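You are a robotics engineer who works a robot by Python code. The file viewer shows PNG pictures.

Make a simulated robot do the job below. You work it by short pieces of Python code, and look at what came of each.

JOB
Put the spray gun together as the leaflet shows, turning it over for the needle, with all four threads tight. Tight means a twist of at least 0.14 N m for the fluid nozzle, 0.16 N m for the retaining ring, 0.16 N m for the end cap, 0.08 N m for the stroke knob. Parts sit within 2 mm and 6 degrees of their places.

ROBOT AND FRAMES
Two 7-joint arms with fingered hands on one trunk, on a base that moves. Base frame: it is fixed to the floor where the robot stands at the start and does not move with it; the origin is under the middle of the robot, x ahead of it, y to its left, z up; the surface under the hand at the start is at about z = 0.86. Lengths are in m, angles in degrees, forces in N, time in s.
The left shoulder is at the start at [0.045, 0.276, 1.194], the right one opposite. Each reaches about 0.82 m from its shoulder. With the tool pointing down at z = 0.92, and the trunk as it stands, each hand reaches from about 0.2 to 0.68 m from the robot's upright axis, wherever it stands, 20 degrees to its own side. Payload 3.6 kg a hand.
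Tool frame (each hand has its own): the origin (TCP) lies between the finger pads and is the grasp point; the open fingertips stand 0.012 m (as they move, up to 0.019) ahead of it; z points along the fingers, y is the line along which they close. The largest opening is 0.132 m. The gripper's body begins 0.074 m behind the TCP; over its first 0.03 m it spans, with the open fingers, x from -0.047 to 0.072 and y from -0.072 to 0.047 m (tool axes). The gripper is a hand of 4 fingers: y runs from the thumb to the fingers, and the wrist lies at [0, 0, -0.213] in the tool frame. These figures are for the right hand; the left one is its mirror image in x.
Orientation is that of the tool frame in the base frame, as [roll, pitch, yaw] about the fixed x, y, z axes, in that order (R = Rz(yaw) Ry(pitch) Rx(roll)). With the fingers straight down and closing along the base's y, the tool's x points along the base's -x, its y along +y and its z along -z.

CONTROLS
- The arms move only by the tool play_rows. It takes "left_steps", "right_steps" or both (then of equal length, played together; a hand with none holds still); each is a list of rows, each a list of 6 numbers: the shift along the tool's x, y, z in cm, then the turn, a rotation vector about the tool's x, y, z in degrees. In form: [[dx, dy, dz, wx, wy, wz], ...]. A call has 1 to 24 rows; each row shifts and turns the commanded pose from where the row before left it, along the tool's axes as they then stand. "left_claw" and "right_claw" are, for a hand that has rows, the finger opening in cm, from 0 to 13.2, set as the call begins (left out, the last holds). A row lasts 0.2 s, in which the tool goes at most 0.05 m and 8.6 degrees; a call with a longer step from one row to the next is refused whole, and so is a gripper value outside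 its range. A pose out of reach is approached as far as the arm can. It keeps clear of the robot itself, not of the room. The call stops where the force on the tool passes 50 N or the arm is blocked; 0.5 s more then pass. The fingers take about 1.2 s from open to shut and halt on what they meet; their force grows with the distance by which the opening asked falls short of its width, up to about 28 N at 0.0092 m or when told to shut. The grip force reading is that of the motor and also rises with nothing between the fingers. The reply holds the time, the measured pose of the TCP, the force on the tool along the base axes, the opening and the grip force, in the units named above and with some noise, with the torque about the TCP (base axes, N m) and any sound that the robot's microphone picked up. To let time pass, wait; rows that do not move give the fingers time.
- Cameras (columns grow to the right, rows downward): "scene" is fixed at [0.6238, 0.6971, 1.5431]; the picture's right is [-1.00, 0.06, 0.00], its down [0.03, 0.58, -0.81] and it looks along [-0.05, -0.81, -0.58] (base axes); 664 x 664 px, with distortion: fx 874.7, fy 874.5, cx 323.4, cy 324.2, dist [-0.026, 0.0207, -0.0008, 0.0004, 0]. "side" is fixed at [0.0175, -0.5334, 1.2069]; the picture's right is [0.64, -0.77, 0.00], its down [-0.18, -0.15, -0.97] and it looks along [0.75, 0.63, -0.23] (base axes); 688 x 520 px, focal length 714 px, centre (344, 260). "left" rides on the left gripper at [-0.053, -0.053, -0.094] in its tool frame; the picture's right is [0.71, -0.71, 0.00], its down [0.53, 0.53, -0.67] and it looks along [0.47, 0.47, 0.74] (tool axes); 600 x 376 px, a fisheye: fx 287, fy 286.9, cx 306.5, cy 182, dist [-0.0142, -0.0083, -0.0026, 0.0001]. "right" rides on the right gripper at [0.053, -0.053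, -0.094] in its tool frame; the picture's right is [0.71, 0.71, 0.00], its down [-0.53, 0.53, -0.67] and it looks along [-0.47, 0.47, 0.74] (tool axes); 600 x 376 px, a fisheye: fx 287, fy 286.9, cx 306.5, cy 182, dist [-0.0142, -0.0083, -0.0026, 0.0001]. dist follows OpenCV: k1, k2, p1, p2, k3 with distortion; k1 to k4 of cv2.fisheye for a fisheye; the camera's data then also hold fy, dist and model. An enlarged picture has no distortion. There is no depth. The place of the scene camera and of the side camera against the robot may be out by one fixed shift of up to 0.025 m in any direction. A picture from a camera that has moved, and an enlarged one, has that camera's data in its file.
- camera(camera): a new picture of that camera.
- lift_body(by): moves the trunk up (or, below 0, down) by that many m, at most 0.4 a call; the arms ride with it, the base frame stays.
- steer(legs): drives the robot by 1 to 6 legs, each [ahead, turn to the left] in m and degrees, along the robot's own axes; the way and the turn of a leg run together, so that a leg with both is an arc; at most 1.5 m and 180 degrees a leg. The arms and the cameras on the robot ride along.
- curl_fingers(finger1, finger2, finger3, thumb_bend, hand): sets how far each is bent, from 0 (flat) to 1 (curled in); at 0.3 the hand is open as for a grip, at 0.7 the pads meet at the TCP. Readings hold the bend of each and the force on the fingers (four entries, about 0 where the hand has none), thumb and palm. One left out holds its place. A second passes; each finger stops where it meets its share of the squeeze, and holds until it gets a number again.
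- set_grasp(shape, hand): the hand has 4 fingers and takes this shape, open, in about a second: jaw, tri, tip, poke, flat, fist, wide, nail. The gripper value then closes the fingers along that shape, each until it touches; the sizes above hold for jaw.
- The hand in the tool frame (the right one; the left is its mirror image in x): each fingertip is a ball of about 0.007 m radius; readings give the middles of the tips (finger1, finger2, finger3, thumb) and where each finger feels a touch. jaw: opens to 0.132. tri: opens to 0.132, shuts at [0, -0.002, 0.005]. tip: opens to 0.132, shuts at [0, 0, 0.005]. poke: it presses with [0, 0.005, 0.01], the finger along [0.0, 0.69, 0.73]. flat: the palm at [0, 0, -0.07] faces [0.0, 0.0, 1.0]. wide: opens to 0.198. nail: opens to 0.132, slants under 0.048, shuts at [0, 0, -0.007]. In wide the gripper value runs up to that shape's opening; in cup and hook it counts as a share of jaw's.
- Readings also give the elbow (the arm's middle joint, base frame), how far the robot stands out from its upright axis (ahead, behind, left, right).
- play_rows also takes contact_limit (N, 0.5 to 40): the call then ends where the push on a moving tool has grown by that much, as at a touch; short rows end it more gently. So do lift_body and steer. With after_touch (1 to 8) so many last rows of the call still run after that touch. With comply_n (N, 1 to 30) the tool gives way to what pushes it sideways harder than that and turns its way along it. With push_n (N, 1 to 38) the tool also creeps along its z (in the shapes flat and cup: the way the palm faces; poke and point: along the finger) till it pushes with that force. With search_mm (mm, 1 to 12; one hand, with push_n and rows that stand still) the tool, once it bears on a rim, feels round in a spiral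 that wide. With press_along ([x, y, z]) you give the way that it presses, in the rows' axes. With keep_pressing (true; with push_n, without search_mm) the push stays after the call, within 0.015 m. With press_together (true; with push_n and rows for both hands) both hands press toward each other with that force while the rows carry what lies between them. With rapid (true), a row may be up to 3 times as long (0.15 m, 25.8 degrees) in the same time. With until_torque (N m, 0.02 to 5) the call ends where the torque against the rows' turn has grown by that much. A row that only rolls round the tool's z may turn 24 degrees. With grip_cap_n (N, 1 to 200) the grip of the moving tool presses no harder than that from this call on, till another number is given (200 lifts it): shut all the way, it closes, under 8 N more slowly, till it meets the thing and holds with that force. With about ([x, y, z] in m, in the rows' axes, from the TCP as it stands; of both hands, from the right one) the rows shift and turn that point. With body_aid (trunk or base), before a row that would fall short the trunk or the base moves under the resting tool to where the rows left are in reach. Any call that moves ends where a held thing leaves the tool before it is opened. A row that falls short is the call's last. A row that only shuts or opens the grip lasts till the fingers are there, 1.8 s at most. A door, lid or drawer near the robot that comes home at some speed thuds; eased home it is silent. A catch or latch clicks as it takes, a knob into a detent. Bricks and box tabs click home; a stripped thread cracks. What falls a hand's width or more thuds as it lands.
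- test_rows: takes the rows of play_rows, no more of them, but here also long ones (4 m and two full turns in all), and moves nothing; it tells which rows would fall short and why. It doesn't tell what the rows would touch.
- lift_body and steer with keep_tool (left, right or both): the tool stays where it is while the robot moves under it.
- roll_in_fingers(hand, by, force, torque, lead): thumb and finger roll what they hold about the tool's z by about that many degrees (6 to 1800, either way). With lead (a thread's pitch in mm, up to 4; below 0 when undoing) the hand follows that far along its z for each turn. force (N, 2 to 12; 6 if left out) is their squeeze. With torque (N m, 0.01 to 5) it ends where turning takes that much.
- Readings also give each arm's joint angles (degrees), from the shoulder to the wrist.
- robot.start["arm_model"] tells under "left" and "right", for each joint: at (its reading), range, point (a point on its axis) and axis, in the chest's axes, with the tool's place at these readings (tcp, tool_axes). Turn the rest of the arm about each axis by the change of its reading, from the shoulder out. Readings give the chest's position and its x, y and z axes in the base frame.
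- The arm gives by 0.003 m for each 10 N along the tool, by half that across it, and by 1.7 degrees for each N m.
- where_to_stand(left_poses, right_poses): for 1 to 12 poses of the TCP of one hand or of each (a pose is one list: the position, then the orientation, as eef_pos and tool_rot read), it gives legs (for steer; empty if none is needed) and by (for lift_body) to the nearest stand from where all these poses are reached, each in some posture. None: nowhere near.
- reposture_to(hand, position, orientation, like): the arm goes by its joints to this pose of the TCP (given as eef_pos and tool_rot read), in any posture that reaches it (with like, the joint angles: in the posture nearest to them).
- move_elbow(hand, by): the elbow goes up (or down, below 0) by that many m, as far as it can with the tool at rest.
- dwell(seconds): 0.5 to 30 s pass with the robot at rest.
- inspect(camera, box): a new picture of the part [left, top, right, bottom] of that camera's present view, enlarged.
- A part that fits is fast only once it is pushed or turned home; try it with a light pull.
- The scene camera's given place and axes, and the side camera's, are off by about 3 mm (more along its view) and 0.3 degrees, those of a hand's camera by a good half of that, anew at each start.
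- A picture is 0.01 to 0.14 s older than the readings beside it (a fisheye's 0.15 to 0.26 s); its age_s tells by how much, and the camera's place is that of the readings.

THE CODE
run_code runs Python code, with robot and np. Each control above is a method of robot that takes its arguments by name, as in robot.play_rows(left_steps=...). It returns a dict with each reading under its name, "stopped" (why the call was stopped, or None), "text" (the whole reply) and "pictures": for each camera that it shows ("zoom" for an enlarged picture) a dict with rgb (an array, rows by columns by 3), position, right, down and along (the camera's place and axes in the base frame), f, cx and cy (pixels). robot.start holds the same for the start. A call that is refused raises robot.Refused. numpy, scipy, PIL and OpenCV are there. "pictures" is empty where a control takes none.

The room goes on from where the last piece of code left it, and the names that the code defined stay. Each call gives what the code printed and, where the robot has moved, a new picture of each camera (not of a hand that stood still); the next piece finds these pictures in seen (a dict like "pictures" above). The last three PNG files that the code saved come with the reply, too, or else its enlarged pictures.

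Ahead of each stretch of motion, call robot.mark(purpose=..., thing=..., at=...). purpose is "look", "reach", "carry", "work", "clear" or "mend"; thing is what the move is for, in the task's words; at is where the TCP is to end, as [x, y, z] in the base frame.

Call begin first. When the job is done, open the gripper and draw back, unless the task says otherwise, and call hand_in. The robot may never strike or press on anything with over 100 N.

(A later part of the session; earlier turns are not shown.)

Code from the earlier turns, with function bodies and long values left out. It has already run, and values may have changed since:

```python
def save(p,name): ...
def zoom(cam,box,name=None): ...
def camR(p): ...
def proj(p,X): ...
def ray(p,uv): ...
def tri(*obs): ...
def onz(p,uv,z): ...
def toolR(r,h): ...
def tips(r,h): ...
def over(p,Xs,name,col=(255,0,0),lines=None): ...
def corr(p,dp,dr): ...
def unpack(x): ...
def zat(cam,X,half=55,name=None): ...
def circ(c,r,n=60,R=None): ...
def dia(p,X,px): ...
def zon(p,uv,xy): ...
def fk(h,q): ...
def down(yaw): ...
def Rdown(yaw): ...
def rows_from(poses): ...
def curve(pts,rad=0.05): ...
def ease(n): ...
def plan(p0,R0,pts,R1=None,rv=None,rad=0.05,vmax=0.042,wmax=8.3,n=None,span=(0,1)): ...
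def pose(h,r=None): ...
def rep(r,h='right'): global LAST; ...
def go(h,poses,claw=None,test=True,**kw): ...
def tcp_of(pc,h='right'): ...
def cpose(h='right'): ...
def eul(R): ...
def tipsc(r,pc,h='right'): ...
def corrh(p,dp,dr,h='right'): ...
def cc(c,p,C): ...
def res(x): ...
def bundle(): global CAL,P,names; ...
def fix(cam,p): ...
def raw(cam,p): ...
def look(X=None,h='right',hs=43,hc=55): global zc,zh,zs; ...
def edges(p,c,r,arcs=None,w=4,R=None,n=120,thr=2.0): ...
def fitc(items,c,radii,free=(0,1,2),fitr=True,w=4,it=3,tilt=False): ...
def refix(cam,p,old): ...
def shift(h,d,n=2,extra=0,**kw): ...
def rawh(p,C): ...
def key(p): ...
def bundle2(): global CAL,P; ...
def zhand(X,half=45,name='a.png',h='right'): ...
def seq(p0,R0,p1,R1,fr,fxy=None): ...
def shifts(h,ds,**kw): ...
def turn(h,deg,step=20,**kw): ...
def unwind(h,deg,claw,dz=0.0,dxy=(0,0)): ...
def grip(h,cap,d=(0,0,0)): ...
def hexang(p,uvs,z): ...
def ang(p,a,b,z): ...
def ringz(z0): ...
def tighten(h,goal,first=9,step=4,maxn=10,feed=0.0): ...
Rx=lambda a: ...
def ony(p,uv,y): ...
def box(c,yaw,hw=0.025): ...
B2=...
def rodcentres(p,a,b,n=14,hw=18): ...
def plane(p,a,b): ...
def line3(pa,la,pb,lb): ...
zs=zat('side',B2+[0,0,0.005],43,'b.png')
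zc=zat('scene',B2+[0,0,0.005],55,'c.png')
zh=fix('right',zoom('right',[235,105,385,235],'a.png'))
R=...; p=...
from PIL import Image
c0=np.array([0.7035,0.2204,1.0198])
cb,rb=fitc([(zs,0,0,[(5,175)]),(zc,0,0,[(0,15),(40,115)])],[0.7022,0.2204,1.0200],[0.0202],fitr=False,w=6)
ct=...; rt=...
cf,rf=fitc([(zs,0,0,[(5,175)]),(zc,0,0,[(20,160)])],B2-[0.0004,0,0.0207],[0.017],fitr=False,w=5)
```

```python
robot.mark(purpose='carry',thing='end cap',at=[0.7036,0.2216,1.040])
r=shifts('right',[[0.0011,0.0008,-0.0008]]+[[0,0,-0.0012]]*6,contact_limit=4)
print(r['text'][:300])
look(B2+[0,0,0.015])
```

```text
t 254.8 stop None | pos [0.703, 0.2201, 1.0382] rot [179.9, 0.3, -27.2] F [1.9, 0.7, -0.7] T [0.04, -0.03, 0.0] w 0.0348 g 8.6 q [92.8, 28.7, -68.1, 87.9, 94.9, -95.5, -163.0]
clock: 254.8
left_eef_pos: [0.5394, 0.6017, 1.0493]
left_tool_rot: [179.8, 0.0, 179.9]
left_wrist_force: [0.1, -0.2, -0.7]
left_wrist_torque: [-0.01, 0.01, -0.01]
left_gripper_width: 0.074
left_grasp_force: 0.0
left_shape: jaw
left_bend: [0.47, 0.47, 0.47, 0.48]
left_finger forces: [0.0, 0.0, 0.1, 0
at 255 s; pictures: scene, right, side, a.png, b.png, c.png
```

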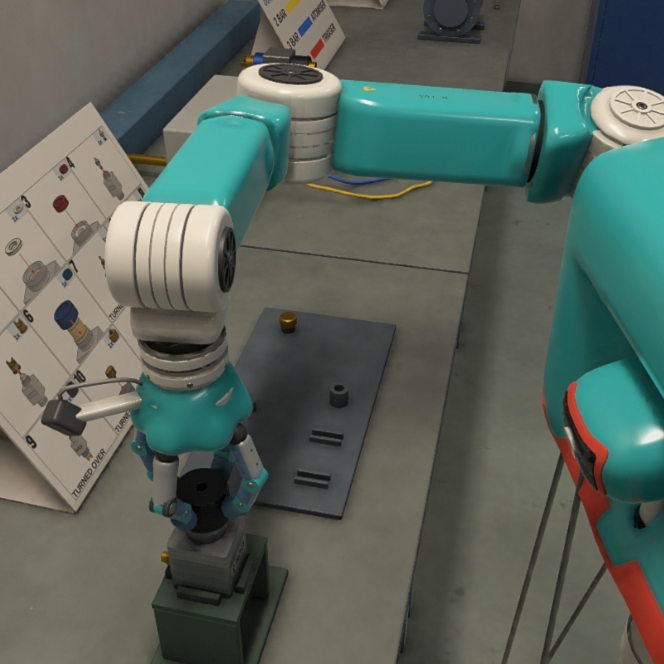

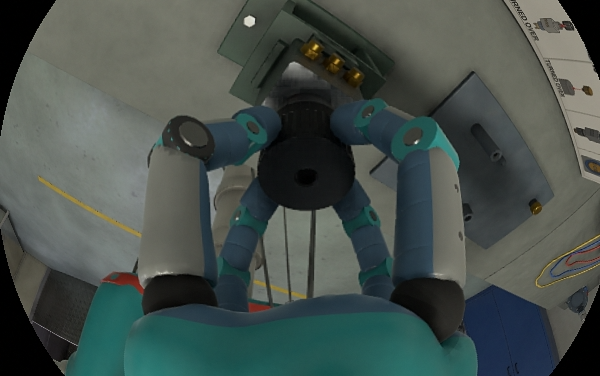

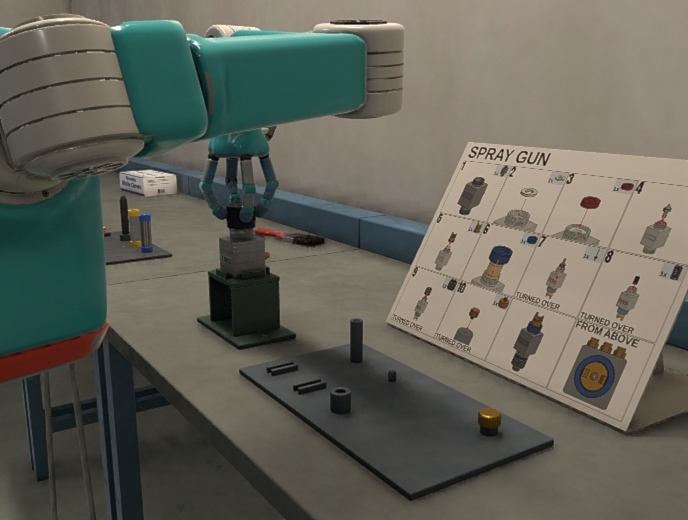

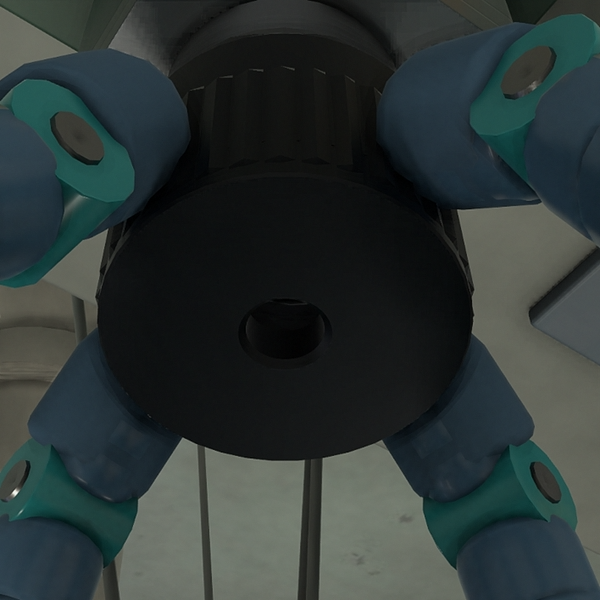

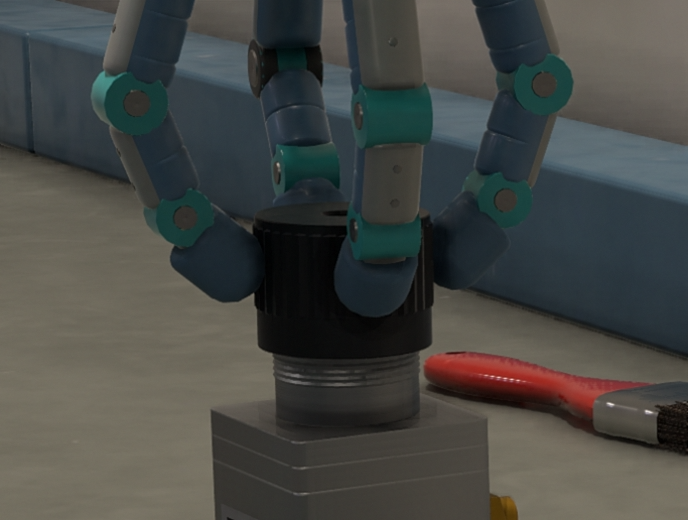

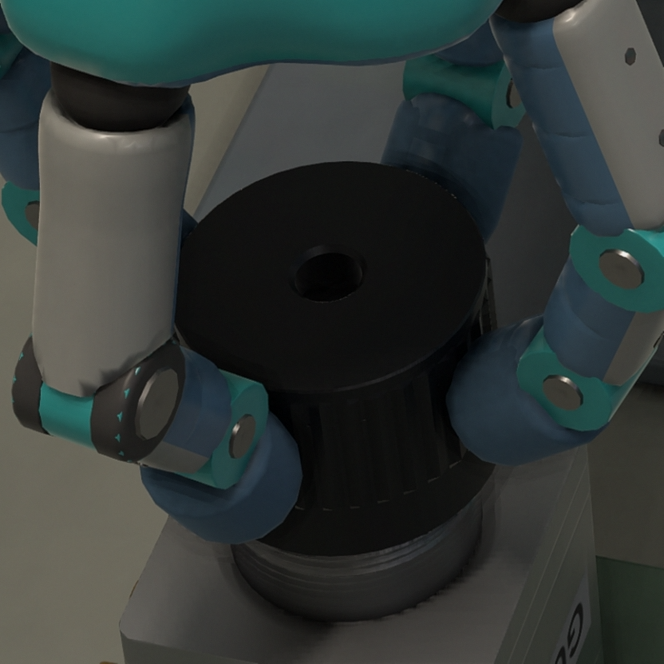

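```python
r=shifts('right',[[0,0,-0.001]]*8,contact_limit=3.5)
print(r['text'].split('clock')[0])
look(B2+[0,0,0.015])
```

```text
t 256.3 stop stopped in row 5 (right hand): the force on the tool changed by as much as was asked; the commanded pose now lies on the row's line, as far along as the tool got | pos [0.7031, 0.2193, 1.0376] rot [179.9, 0.2, -27.2] F [0.3, 0.3, 2.7] T [0.02, -0.01, 0.0] w 0.0348 g 10.4 q [92.6, 28.7, -68.2, 88.0, 94.6, -95.4, -162.9]
at 256 s; pictures: scene, side, a.png, b.png, c.png
```

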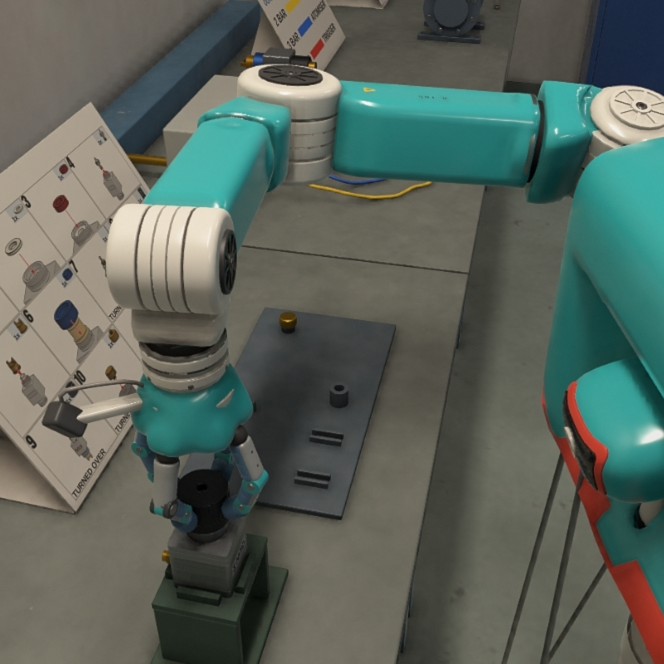

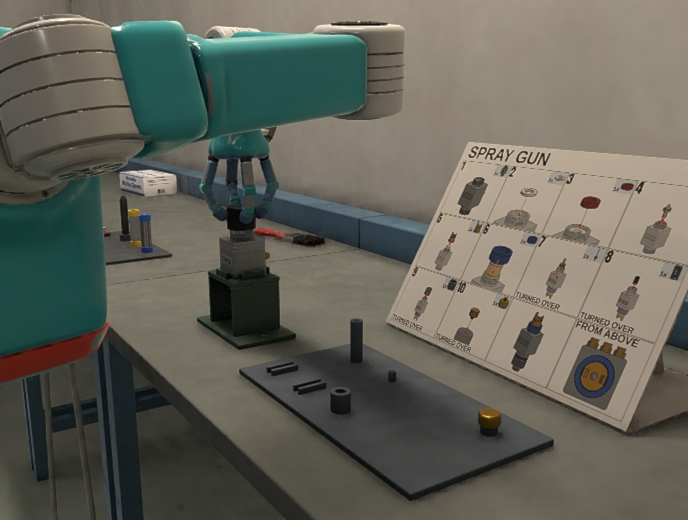

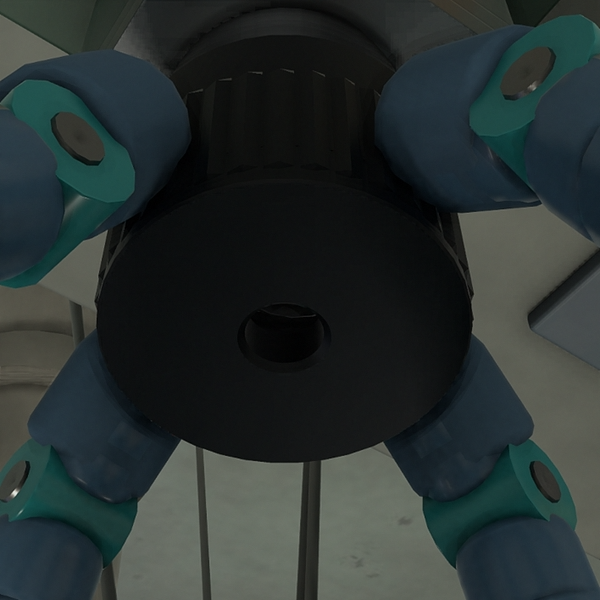

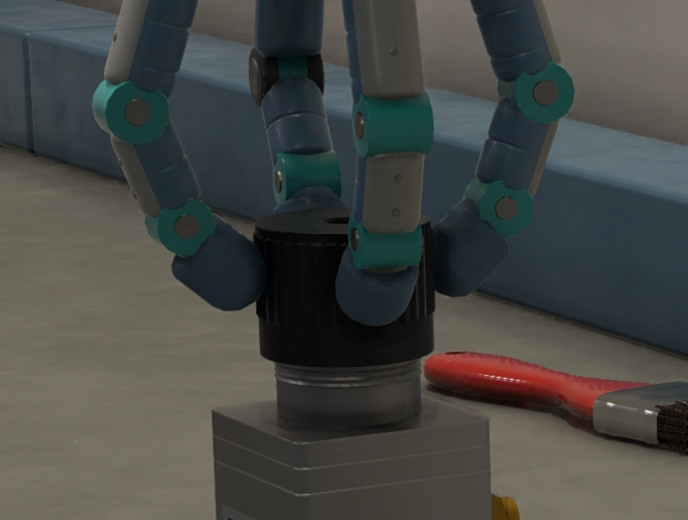

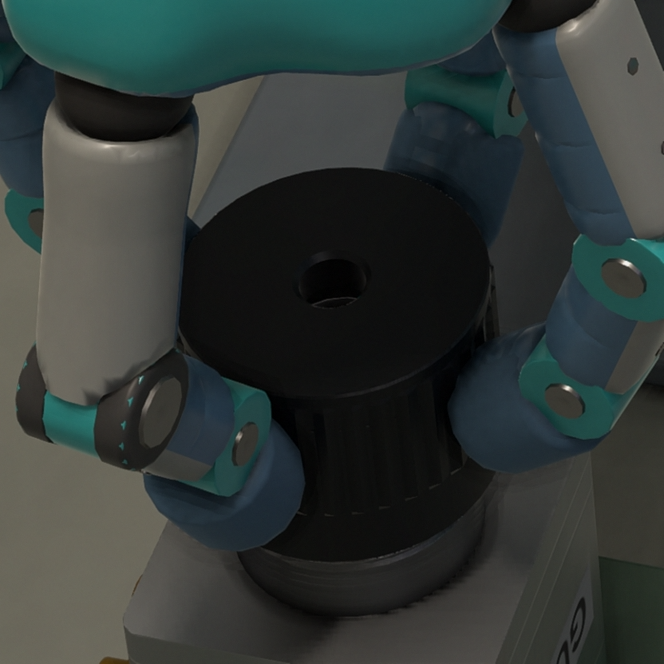

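```python
robot.mark(purpose='work',thing='end cap',at=[0.7031,0.2200,1.036])
r=turn('right',330,22,push_n=4,until_torque=0.12)
look(B2+[0,0,0.015])
```

```text
t 260.1 stop None | pos [0.7019, 0.2189, 1.0349] rot [179.9, 0.0, 2.7] F [-0.4, 1.8, 2.2] T [0.06, -0.03, 0.04] w 0.0346 g 12.3 q [93.3, 28.9, -69.5, 88.2, 95.2, -94.3, 167.1]
at 260 s; pictures: scene, right, side, a.png, b.png, c.png
```

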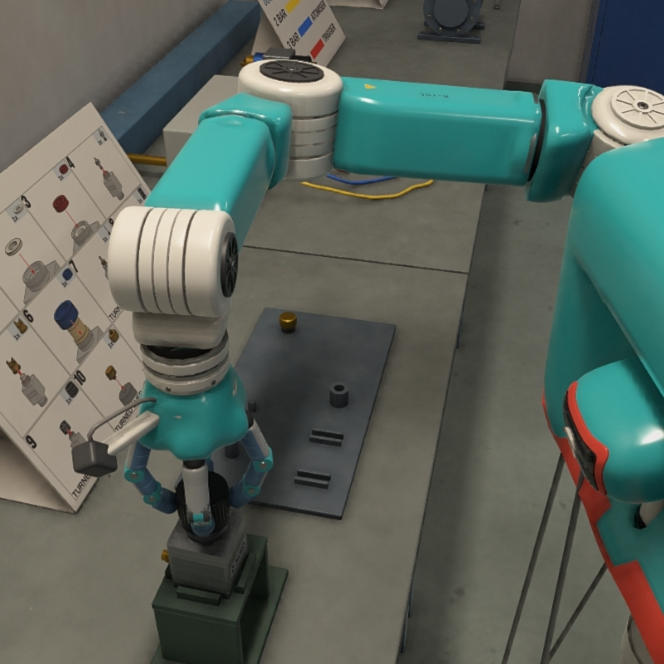

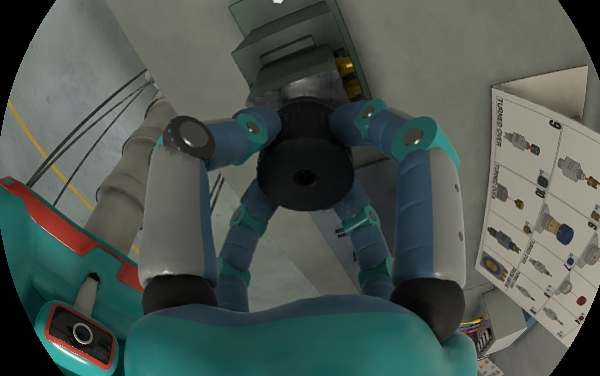

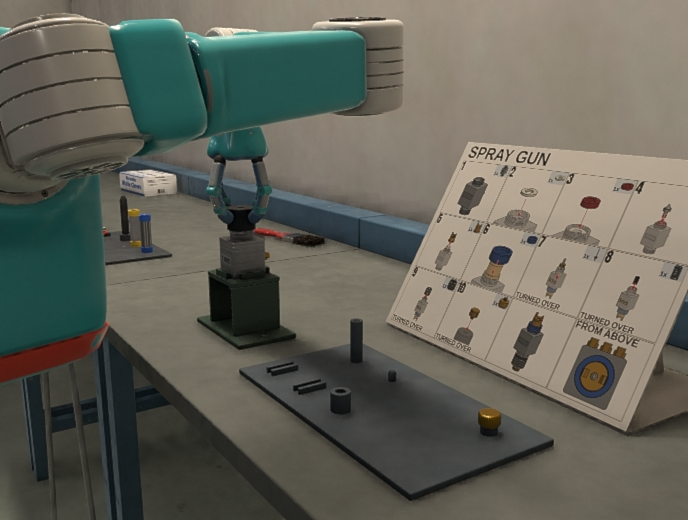

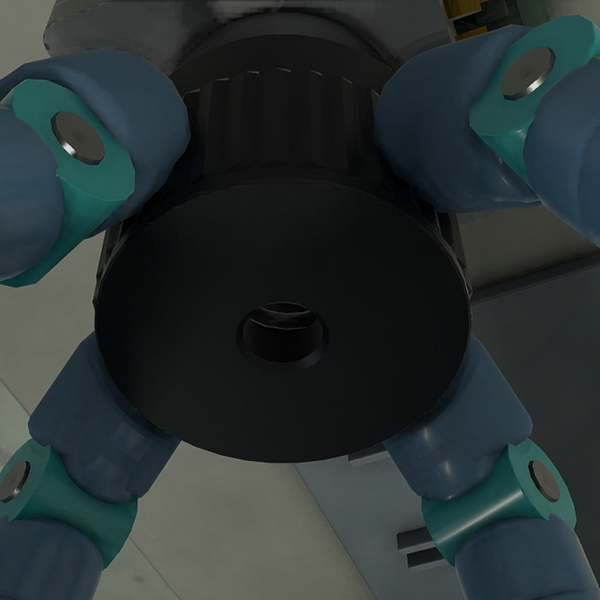

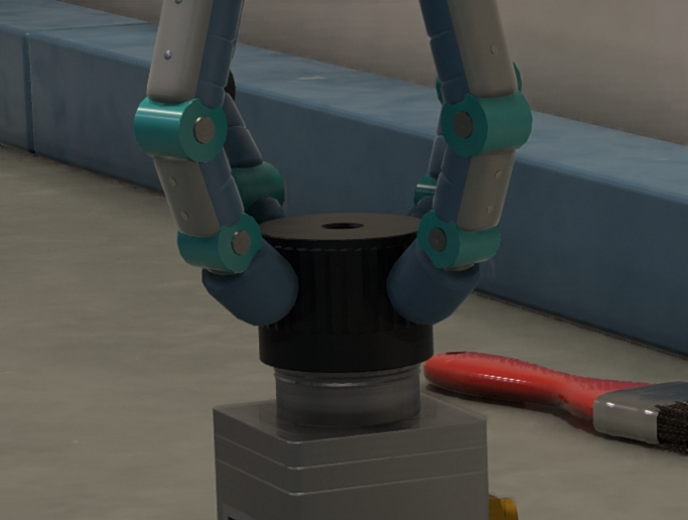

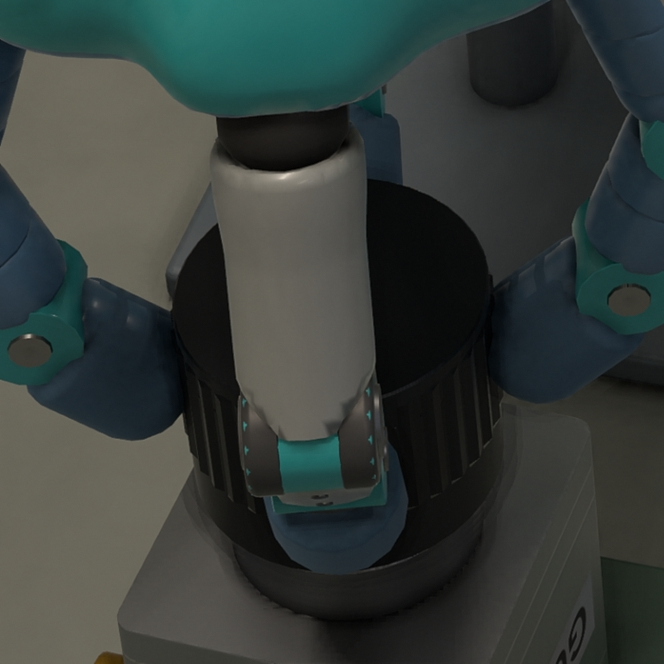

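```python
unwind('right',330,5.0,dz=0.0005,dxy=(0.0005,0.0007))
grip('right',10)
r=turn('right',330,22,push_n=3,until_torque=0.12)
look(B2+[0,0,0.015])
```

```text
t 264.6 stop None | pos [0.7036, 0.2197, 1.0342] rot [179.8, 0.2, -26.9] F [0.5, 0.0, 0.0] T [-0.03, -0.02, -0.01] w 0.0481 g 0.1 q [89.7, 27.2, -64.1, 87.6, 91.4, -98.8, -163.4]
t 265.7 stop None | pos [0.7032, 0.2199, 1.0342] rot [179.9, 0.3, -27.1] F [-0.6, -0.5, 0.1] T [0.02, -0.02, 0.02] w 0.036 g 7.6 q [89.7, 27.2, -64.1, 87.7, 91.4, -98.8, -163.1]
   ff [4.4, 5.2, 5.4, 0.0, 5.0, 0.0] [[0.0241, 0.0007, 0.0052], [0.0008, 0.0256, 0.0051], [-0.025, 0.0007, 0.0049], [0.0002, -0.0241, 0.0048]]
t 269.5 stop None | pos [0.7026, 0.2212, 1.0315] rot [-179.9, 0.4, 2.8] F [-1.4, 0.0, 1.0] T [-0.02, 0.04, 0.04] w 0.036 g 9.8 q [85.2, 24.7, -57.9, 87.7, 86.1, -104.0, 166.9]
at 269 s; pictures: scene, right, side, a.png, b.png, c.png
```

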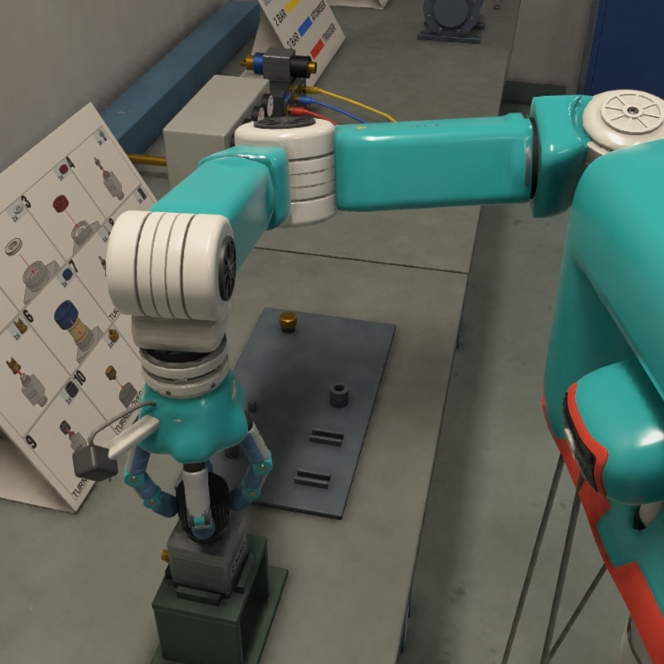

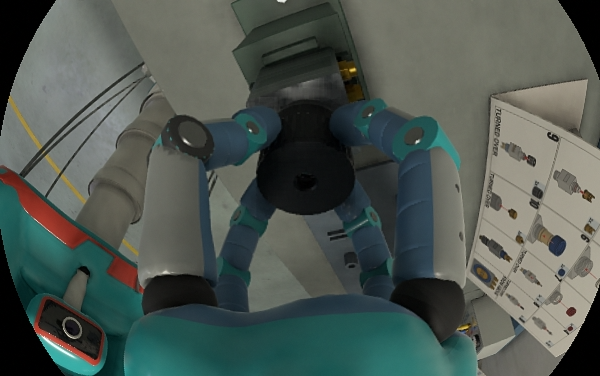

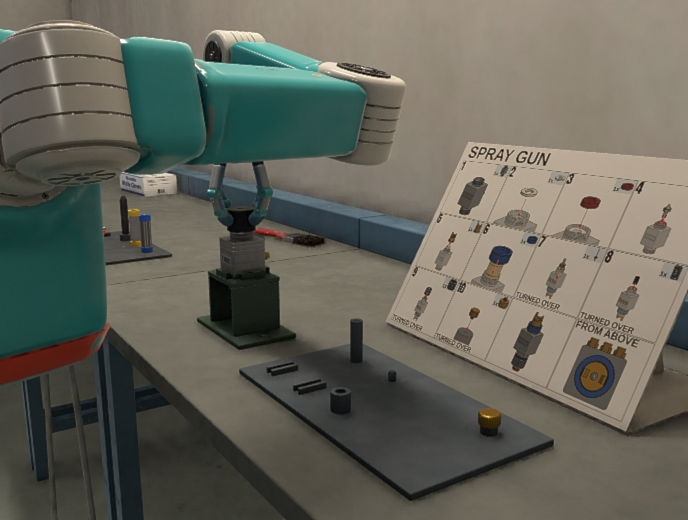

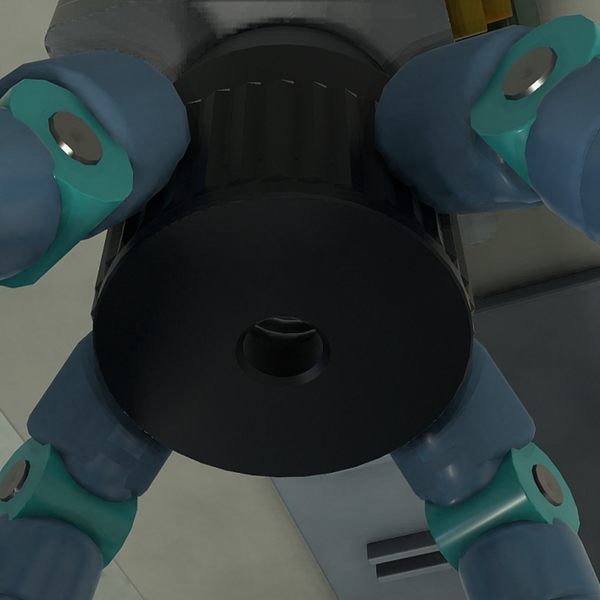

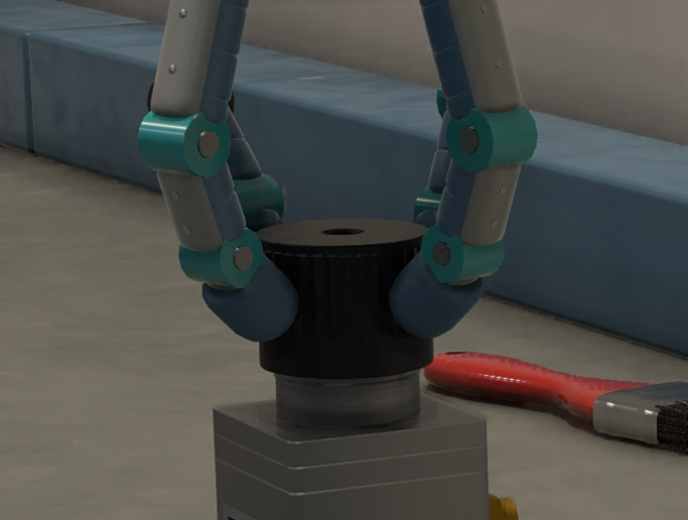

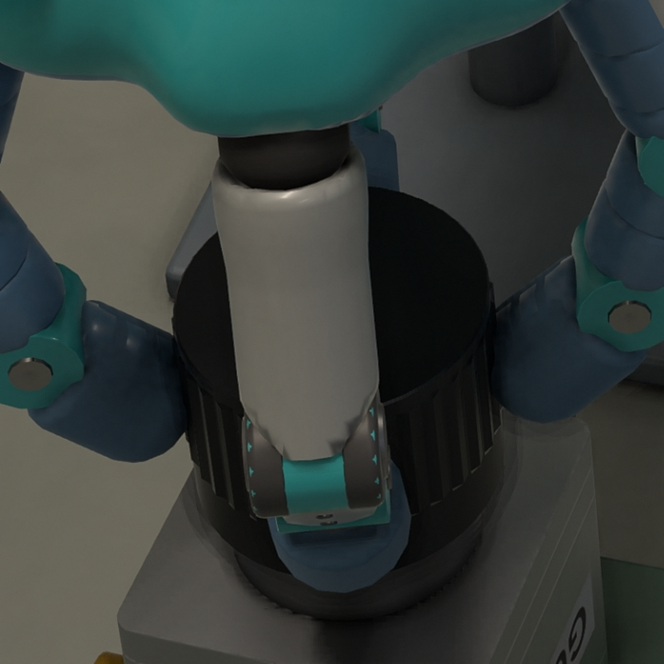

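```python
unwind('right',330,5.0,dz=0.002,dxy=(-0.0004,-0.0002))
grip('right',10)
r=turn('right',330,22,push_n=3,until_torque=0.12)
look(B2+[0,0,0.015])
```

```text
t 274.0 stop None | pos [0.7024, 0.2199, 1.0315] rot [-179.9, 0.5, -27.1] F [0.1, 0.4, -0.6] T [-0.05, 0.02, 0.01] w 0.0495 g 0.0 q [87.7, 26.5, -61.9, 87.9, 89.4, -100.4, -163.1]
t 275.1 stop None | pos [0.7025, 0.2201, 1.0312] rot [-179.9, 0.5, -27.4] F [0.1, 1.4, 0.7] T [0.01, -0.01, -0.09] w 0.0373 g 10.2 q [87.7, 26.5, -61.9, 87.9, 89.4, -100.4, -162.8]
   ff [4.5, 5.1, 5.5, 0.1, 5.1, 0.0] [[0.0251, 0.0001, 0.0048], [-0.0001, 0.0247, 0.0051], [-0.0251, 0.0002, 0.0049], [0.0004, -0.0243, 0.0055]]
t 278.8 stop None | pos [0.7035, 0.2199, 1.03] rot [-179.9, 0.1, 2.8] F [-1.1, -1.5, 3.4] T [0.0, 0.02, 0.0] w 0.0369 g 10.1 q [79.9, 21.1, -50.5, 87.9, 78.9, -110.5, 166.1]
at 279 s; pictures: scene, side, a.png, b.png, c.png
```

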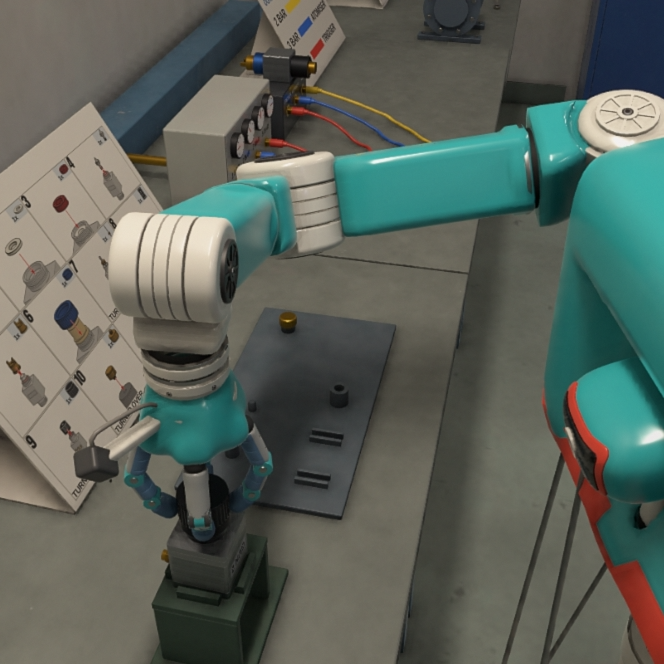

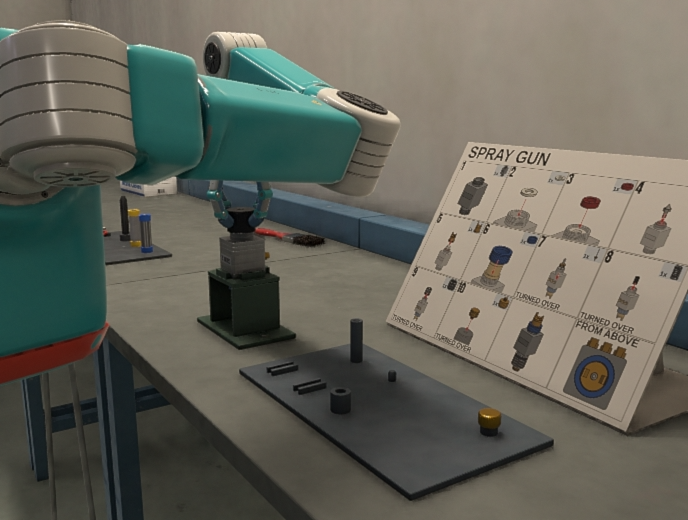

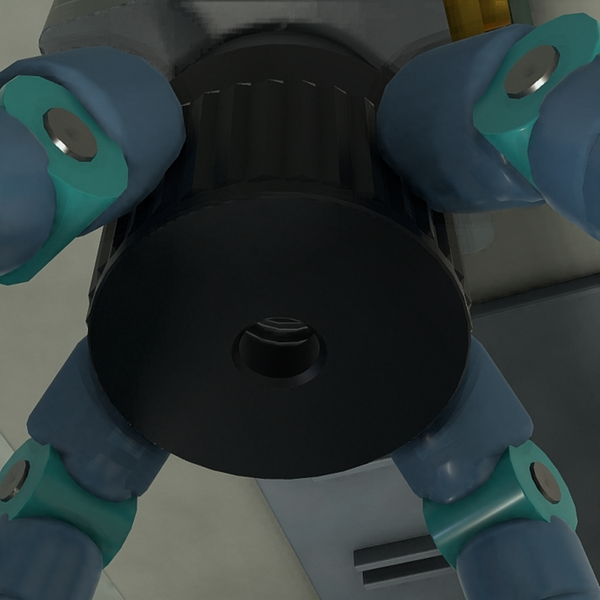

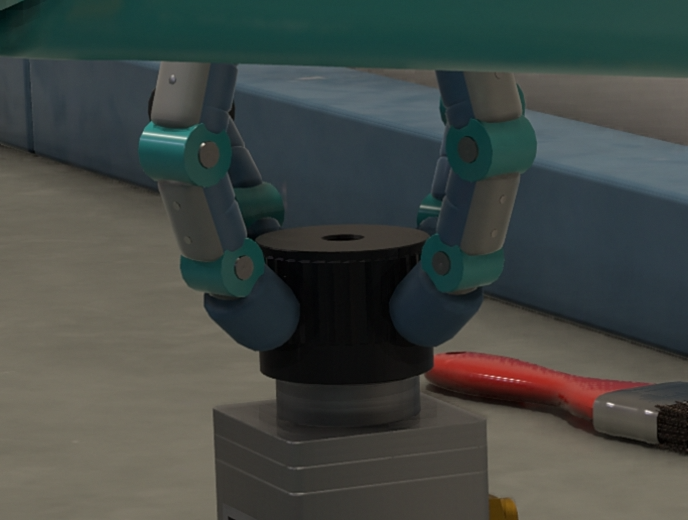

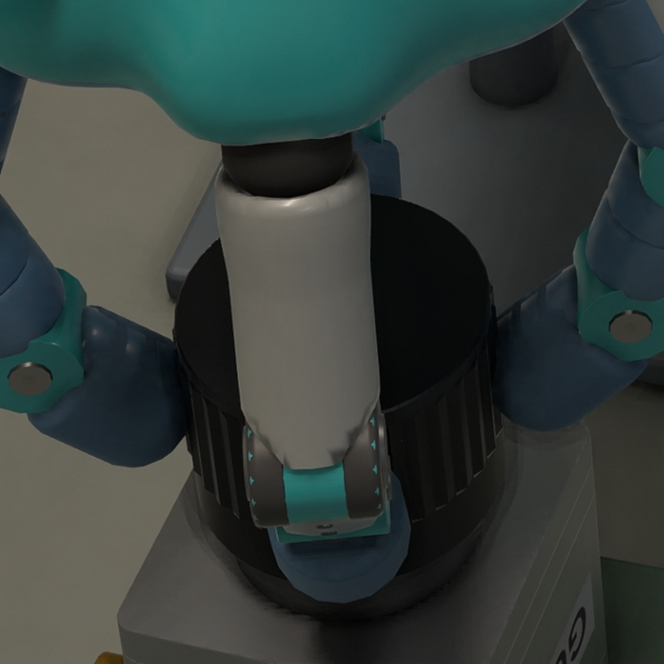

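```python
unwind('right',330,5.0,dz=0.002,dxy=(-0.0003,0))
grip('right',10)
r=turn('right',330,22,push_n=3,until_torque=0.12)
look(B2+[0,0,0.015])
```

```text
t 283.7 stop None | pos [0.7033, 0.2202, 1.0302] rot [179.8, 0.1, -26.9] F [-0.2, 0.0, -0.3] T [-0.02, -0.03, -0.01] w 0.0496 g 0.1 q [87.3, 26.2, -62.0, 88.0, 88.7, -100.5, -163.0]
t 284.8 stop None | pos [0.7032, 0.2204, 1.0298] rot [179.8, 0.1, -27.2] F [-1.0, 1.1, 0.2] T [0.0, 0.02, -0.02] w 0.0367 g 8.1 q [87.3, 26.2, -62.0, 88.0, 88.8, -100.5, -162.8]
   ff [5.0, 5.6, 6.0, 0.1, 5.4, 0.0] [[0.0253, 0.0002, 0.0044], [0.0, 0.0253, 0.0043], [-0.0238, 0.0, 0.0051], [-0.0001, -0.0239, 0.0045]]
t 288.6 stop None | pos [0.7014, 0.2192, 1.0272] rot [-179.8, 0.2, 3.0] F [-1.6, -0.1, 1.8] T [0.0, 0.02, 0.04] w 0.0357 g 10.2 q [78.5, 20.1, -49.0, 87.9, 77.2, -111.8, 165.6]
at 289 s; pictures: scene, side, a.png, b.png, c.png
```

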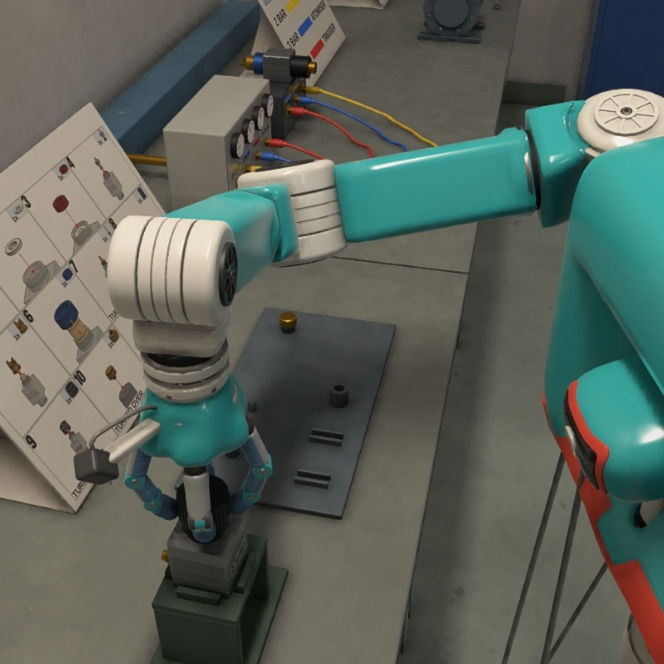

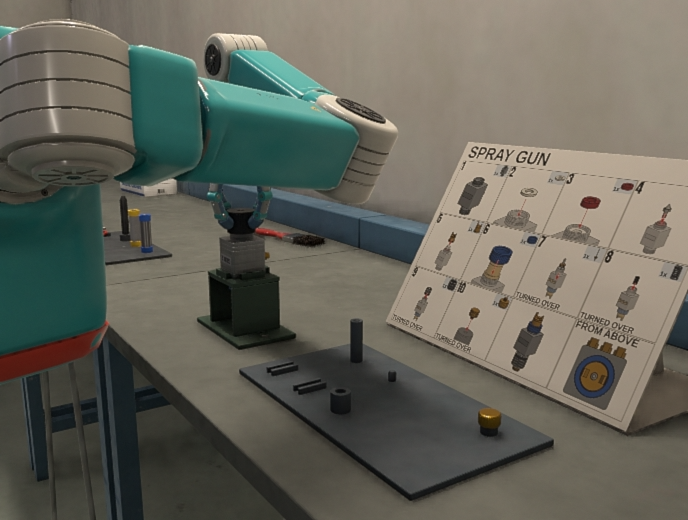

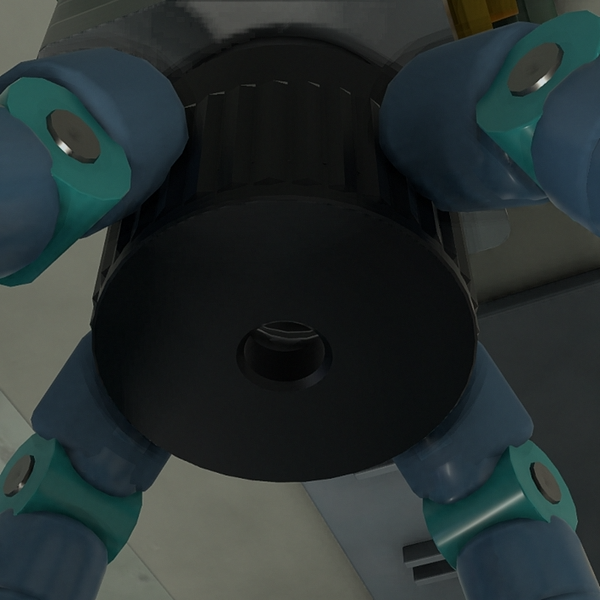

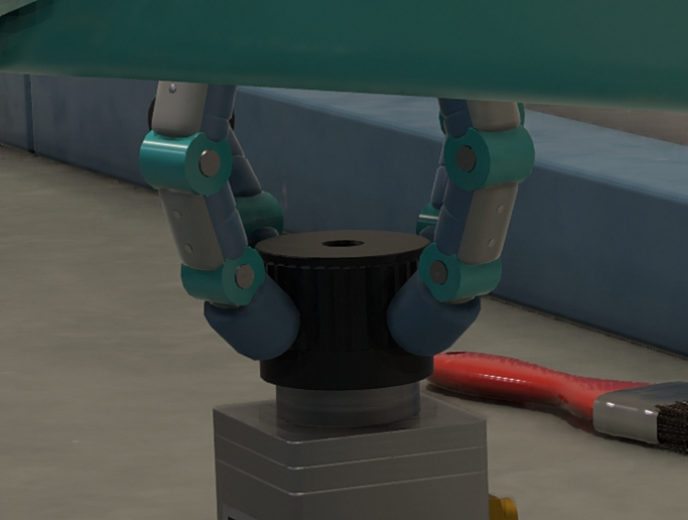

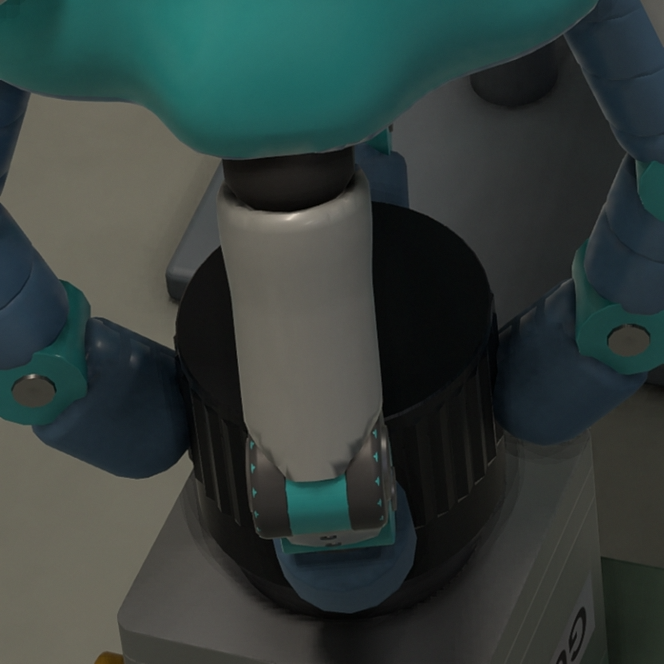

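```python
unwind('right',330,5.0,dz=0.002,dxy=(0.0002,0.0002))
grip('right',12)
r=turn('right',88,22,push_n=3,until_torque=0.12)
if not r['stopped']:
    r=turn('right',120,6,push_n=3,until_torque=0.12)
look(B2+[0,0,0.015])
```

```text
t 293.1 stop None | pos [0.7026, 0.2213, 1.0271] rot [-180.0, 0.3, -27.0] F [-0.4, -0.3, 0.2] T [-0.03, 0.0, 0.0] w 0.0498 g 0.2 q [88.1, 26.7, -62.8, 88.0, 89.8, -99.6, -163.1]
t 294.6 stop None | pos [0.7026, 0.2214, 1.0268] rot [-180.0, 0.3, -27.1] F [0.5, -0.6, 0.1] T [-0.03, -0.01, 0.04] w 0.0368 g 10.0 q [88.1, 26.7, -62.8, 88.0, 89.8, -99.6, -162.9]
   ff [9.0, 8.0, 8.2, 0.0, 6.9, 0.0] [[0.024, 0.0004, 0.0054], [-0.0003, 0.0253, 0.0055], [-0.0238, 0.0006, 0.0045], [0.0008, -0.0241, 0.0046]]
t 295.9 stop None | pos [0.7036, 0.2198, 1.0261] rot [179.9, 0.2, -115.3] F [-0.1, -3.6, 4.0] T [-0.03, -0.02, 0.04] w 0.0362 g 11.7 q [86.9, 26.1, -61.3, 88.1, 88.1, -100.9, -74.7]
t 300.3 stop None | pos [0.7017, 0.2199, 1.0259] rot [-180.0, 0.1, 124.8] F [-1.8, -2.9, 2.6] T [-0.01, 0.02, -0.01] w 0.0364 g 12.1 q [84.7, 24.7, -58.1, 88.2, 85.3, -103.9, 45.2]
at 300 s; pictures: scene, right, side, a.png, b.png, c.png
```

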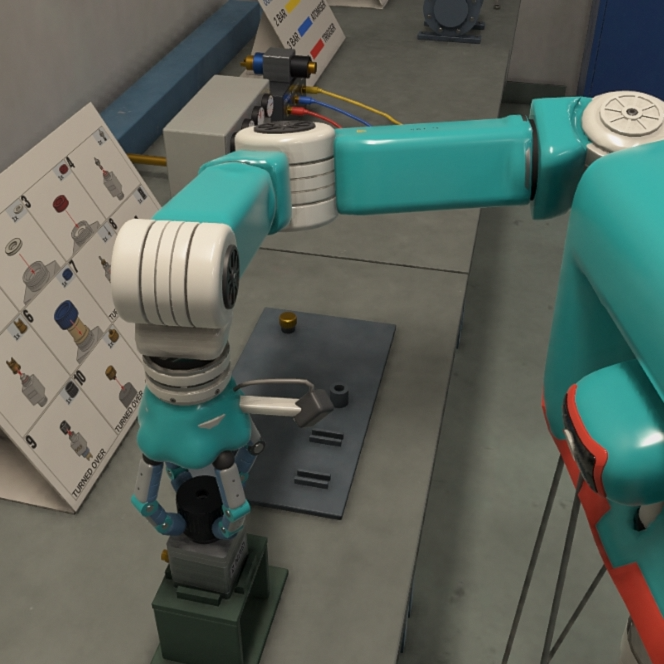

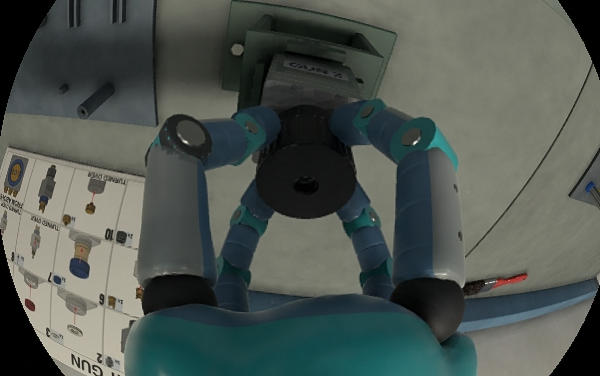

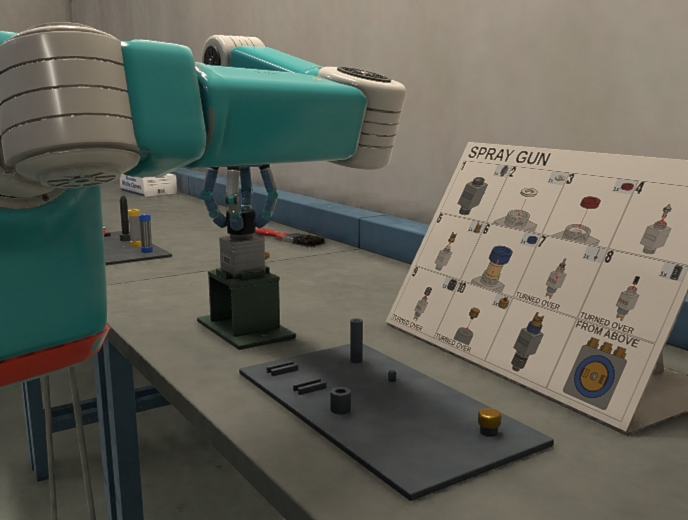

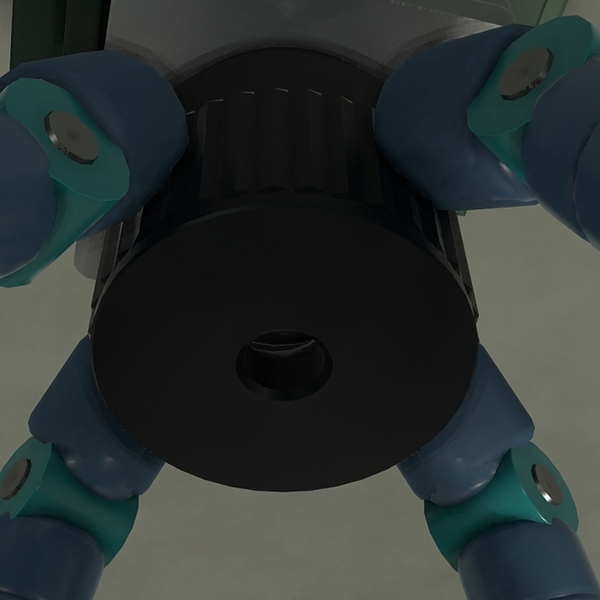

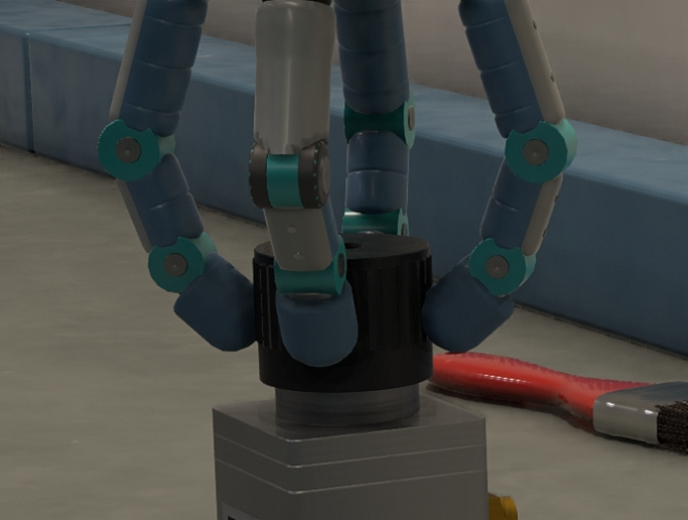

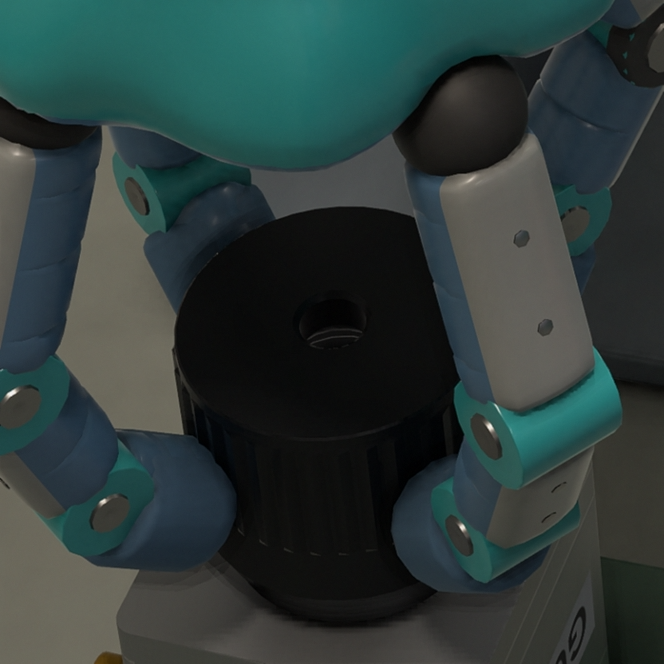

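```python
r=turn('right',120,15,push_n=2.5,until_torque=0.12)
if not r['stopped']:
    unwind('right',328,5.0,dz=0.004,dxy=(0.0002,-0.0004))
    grip('right',12)
    r=turn('right',330,16,push_n=2.5,until_torque=0.12)
look(B2+[0,0,0.015])
```

```text
t 302.3 stop None | pos [0.7019, 0.22, 1.0256] rot [-179.9, 0.2, 4.9] F [-2.8, 0.0, 0.8] T [0.0, -0.04, 0.06] w 0.0364 g 12.3 q [81.0, 22.0, -52.5, 87.8, 80.7, -108.7, 164.3]
t 306.8 stop None | pos [0.7038, 0.2205, 1.0289] rot [179.8, 0.3, -27.2] F [0.1, -0.1, -0.2] T [0.0, -0.03, 0.01] w 0.0503 g 0.1 q [87.7, 26.5, -62.6, 87.9, 89.3, -99.9, -163.1]
t 308.3 stop None | pos [0.7043, 0.2203, 1.0285] rot [179.7, 0.3, -27.4] F [0.2, 0.5, 0.6] T [-0.02, 0.0, -0.02] w 0.0371 g 9.3 q [87.7, 26.4, -62.7, 87.7, 89.3, -99.9, -162.9]
   ff [7.7, 8.2, 8.4, 0.0, 6.7, 0.1] [[0.0236, -0.0002, 0.006], [0.0006, 0.0248, 0.0046], [-0.0255, -0.0006, 0.0053], [-0.0003, -0.0243, 0.0043]]
t 309.9 stop stopped in row 6 (right hand): the torque grew by the amount asked; the commanded pose is now the measured one | pos [0.7041, 0.2196, 1.0277] rot [179.8, -0.1, -97.9] F [0.2, -0.3, 1.5] T [0.0, 0.01, -0.11] w 0.0371 g 12.1 q [86.4, 25.9, -61.0, 88.0, 87.7, -101.3, -92.3]
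at 310 s; pictures: scene, right, side, a.png, b.png, c.png
```

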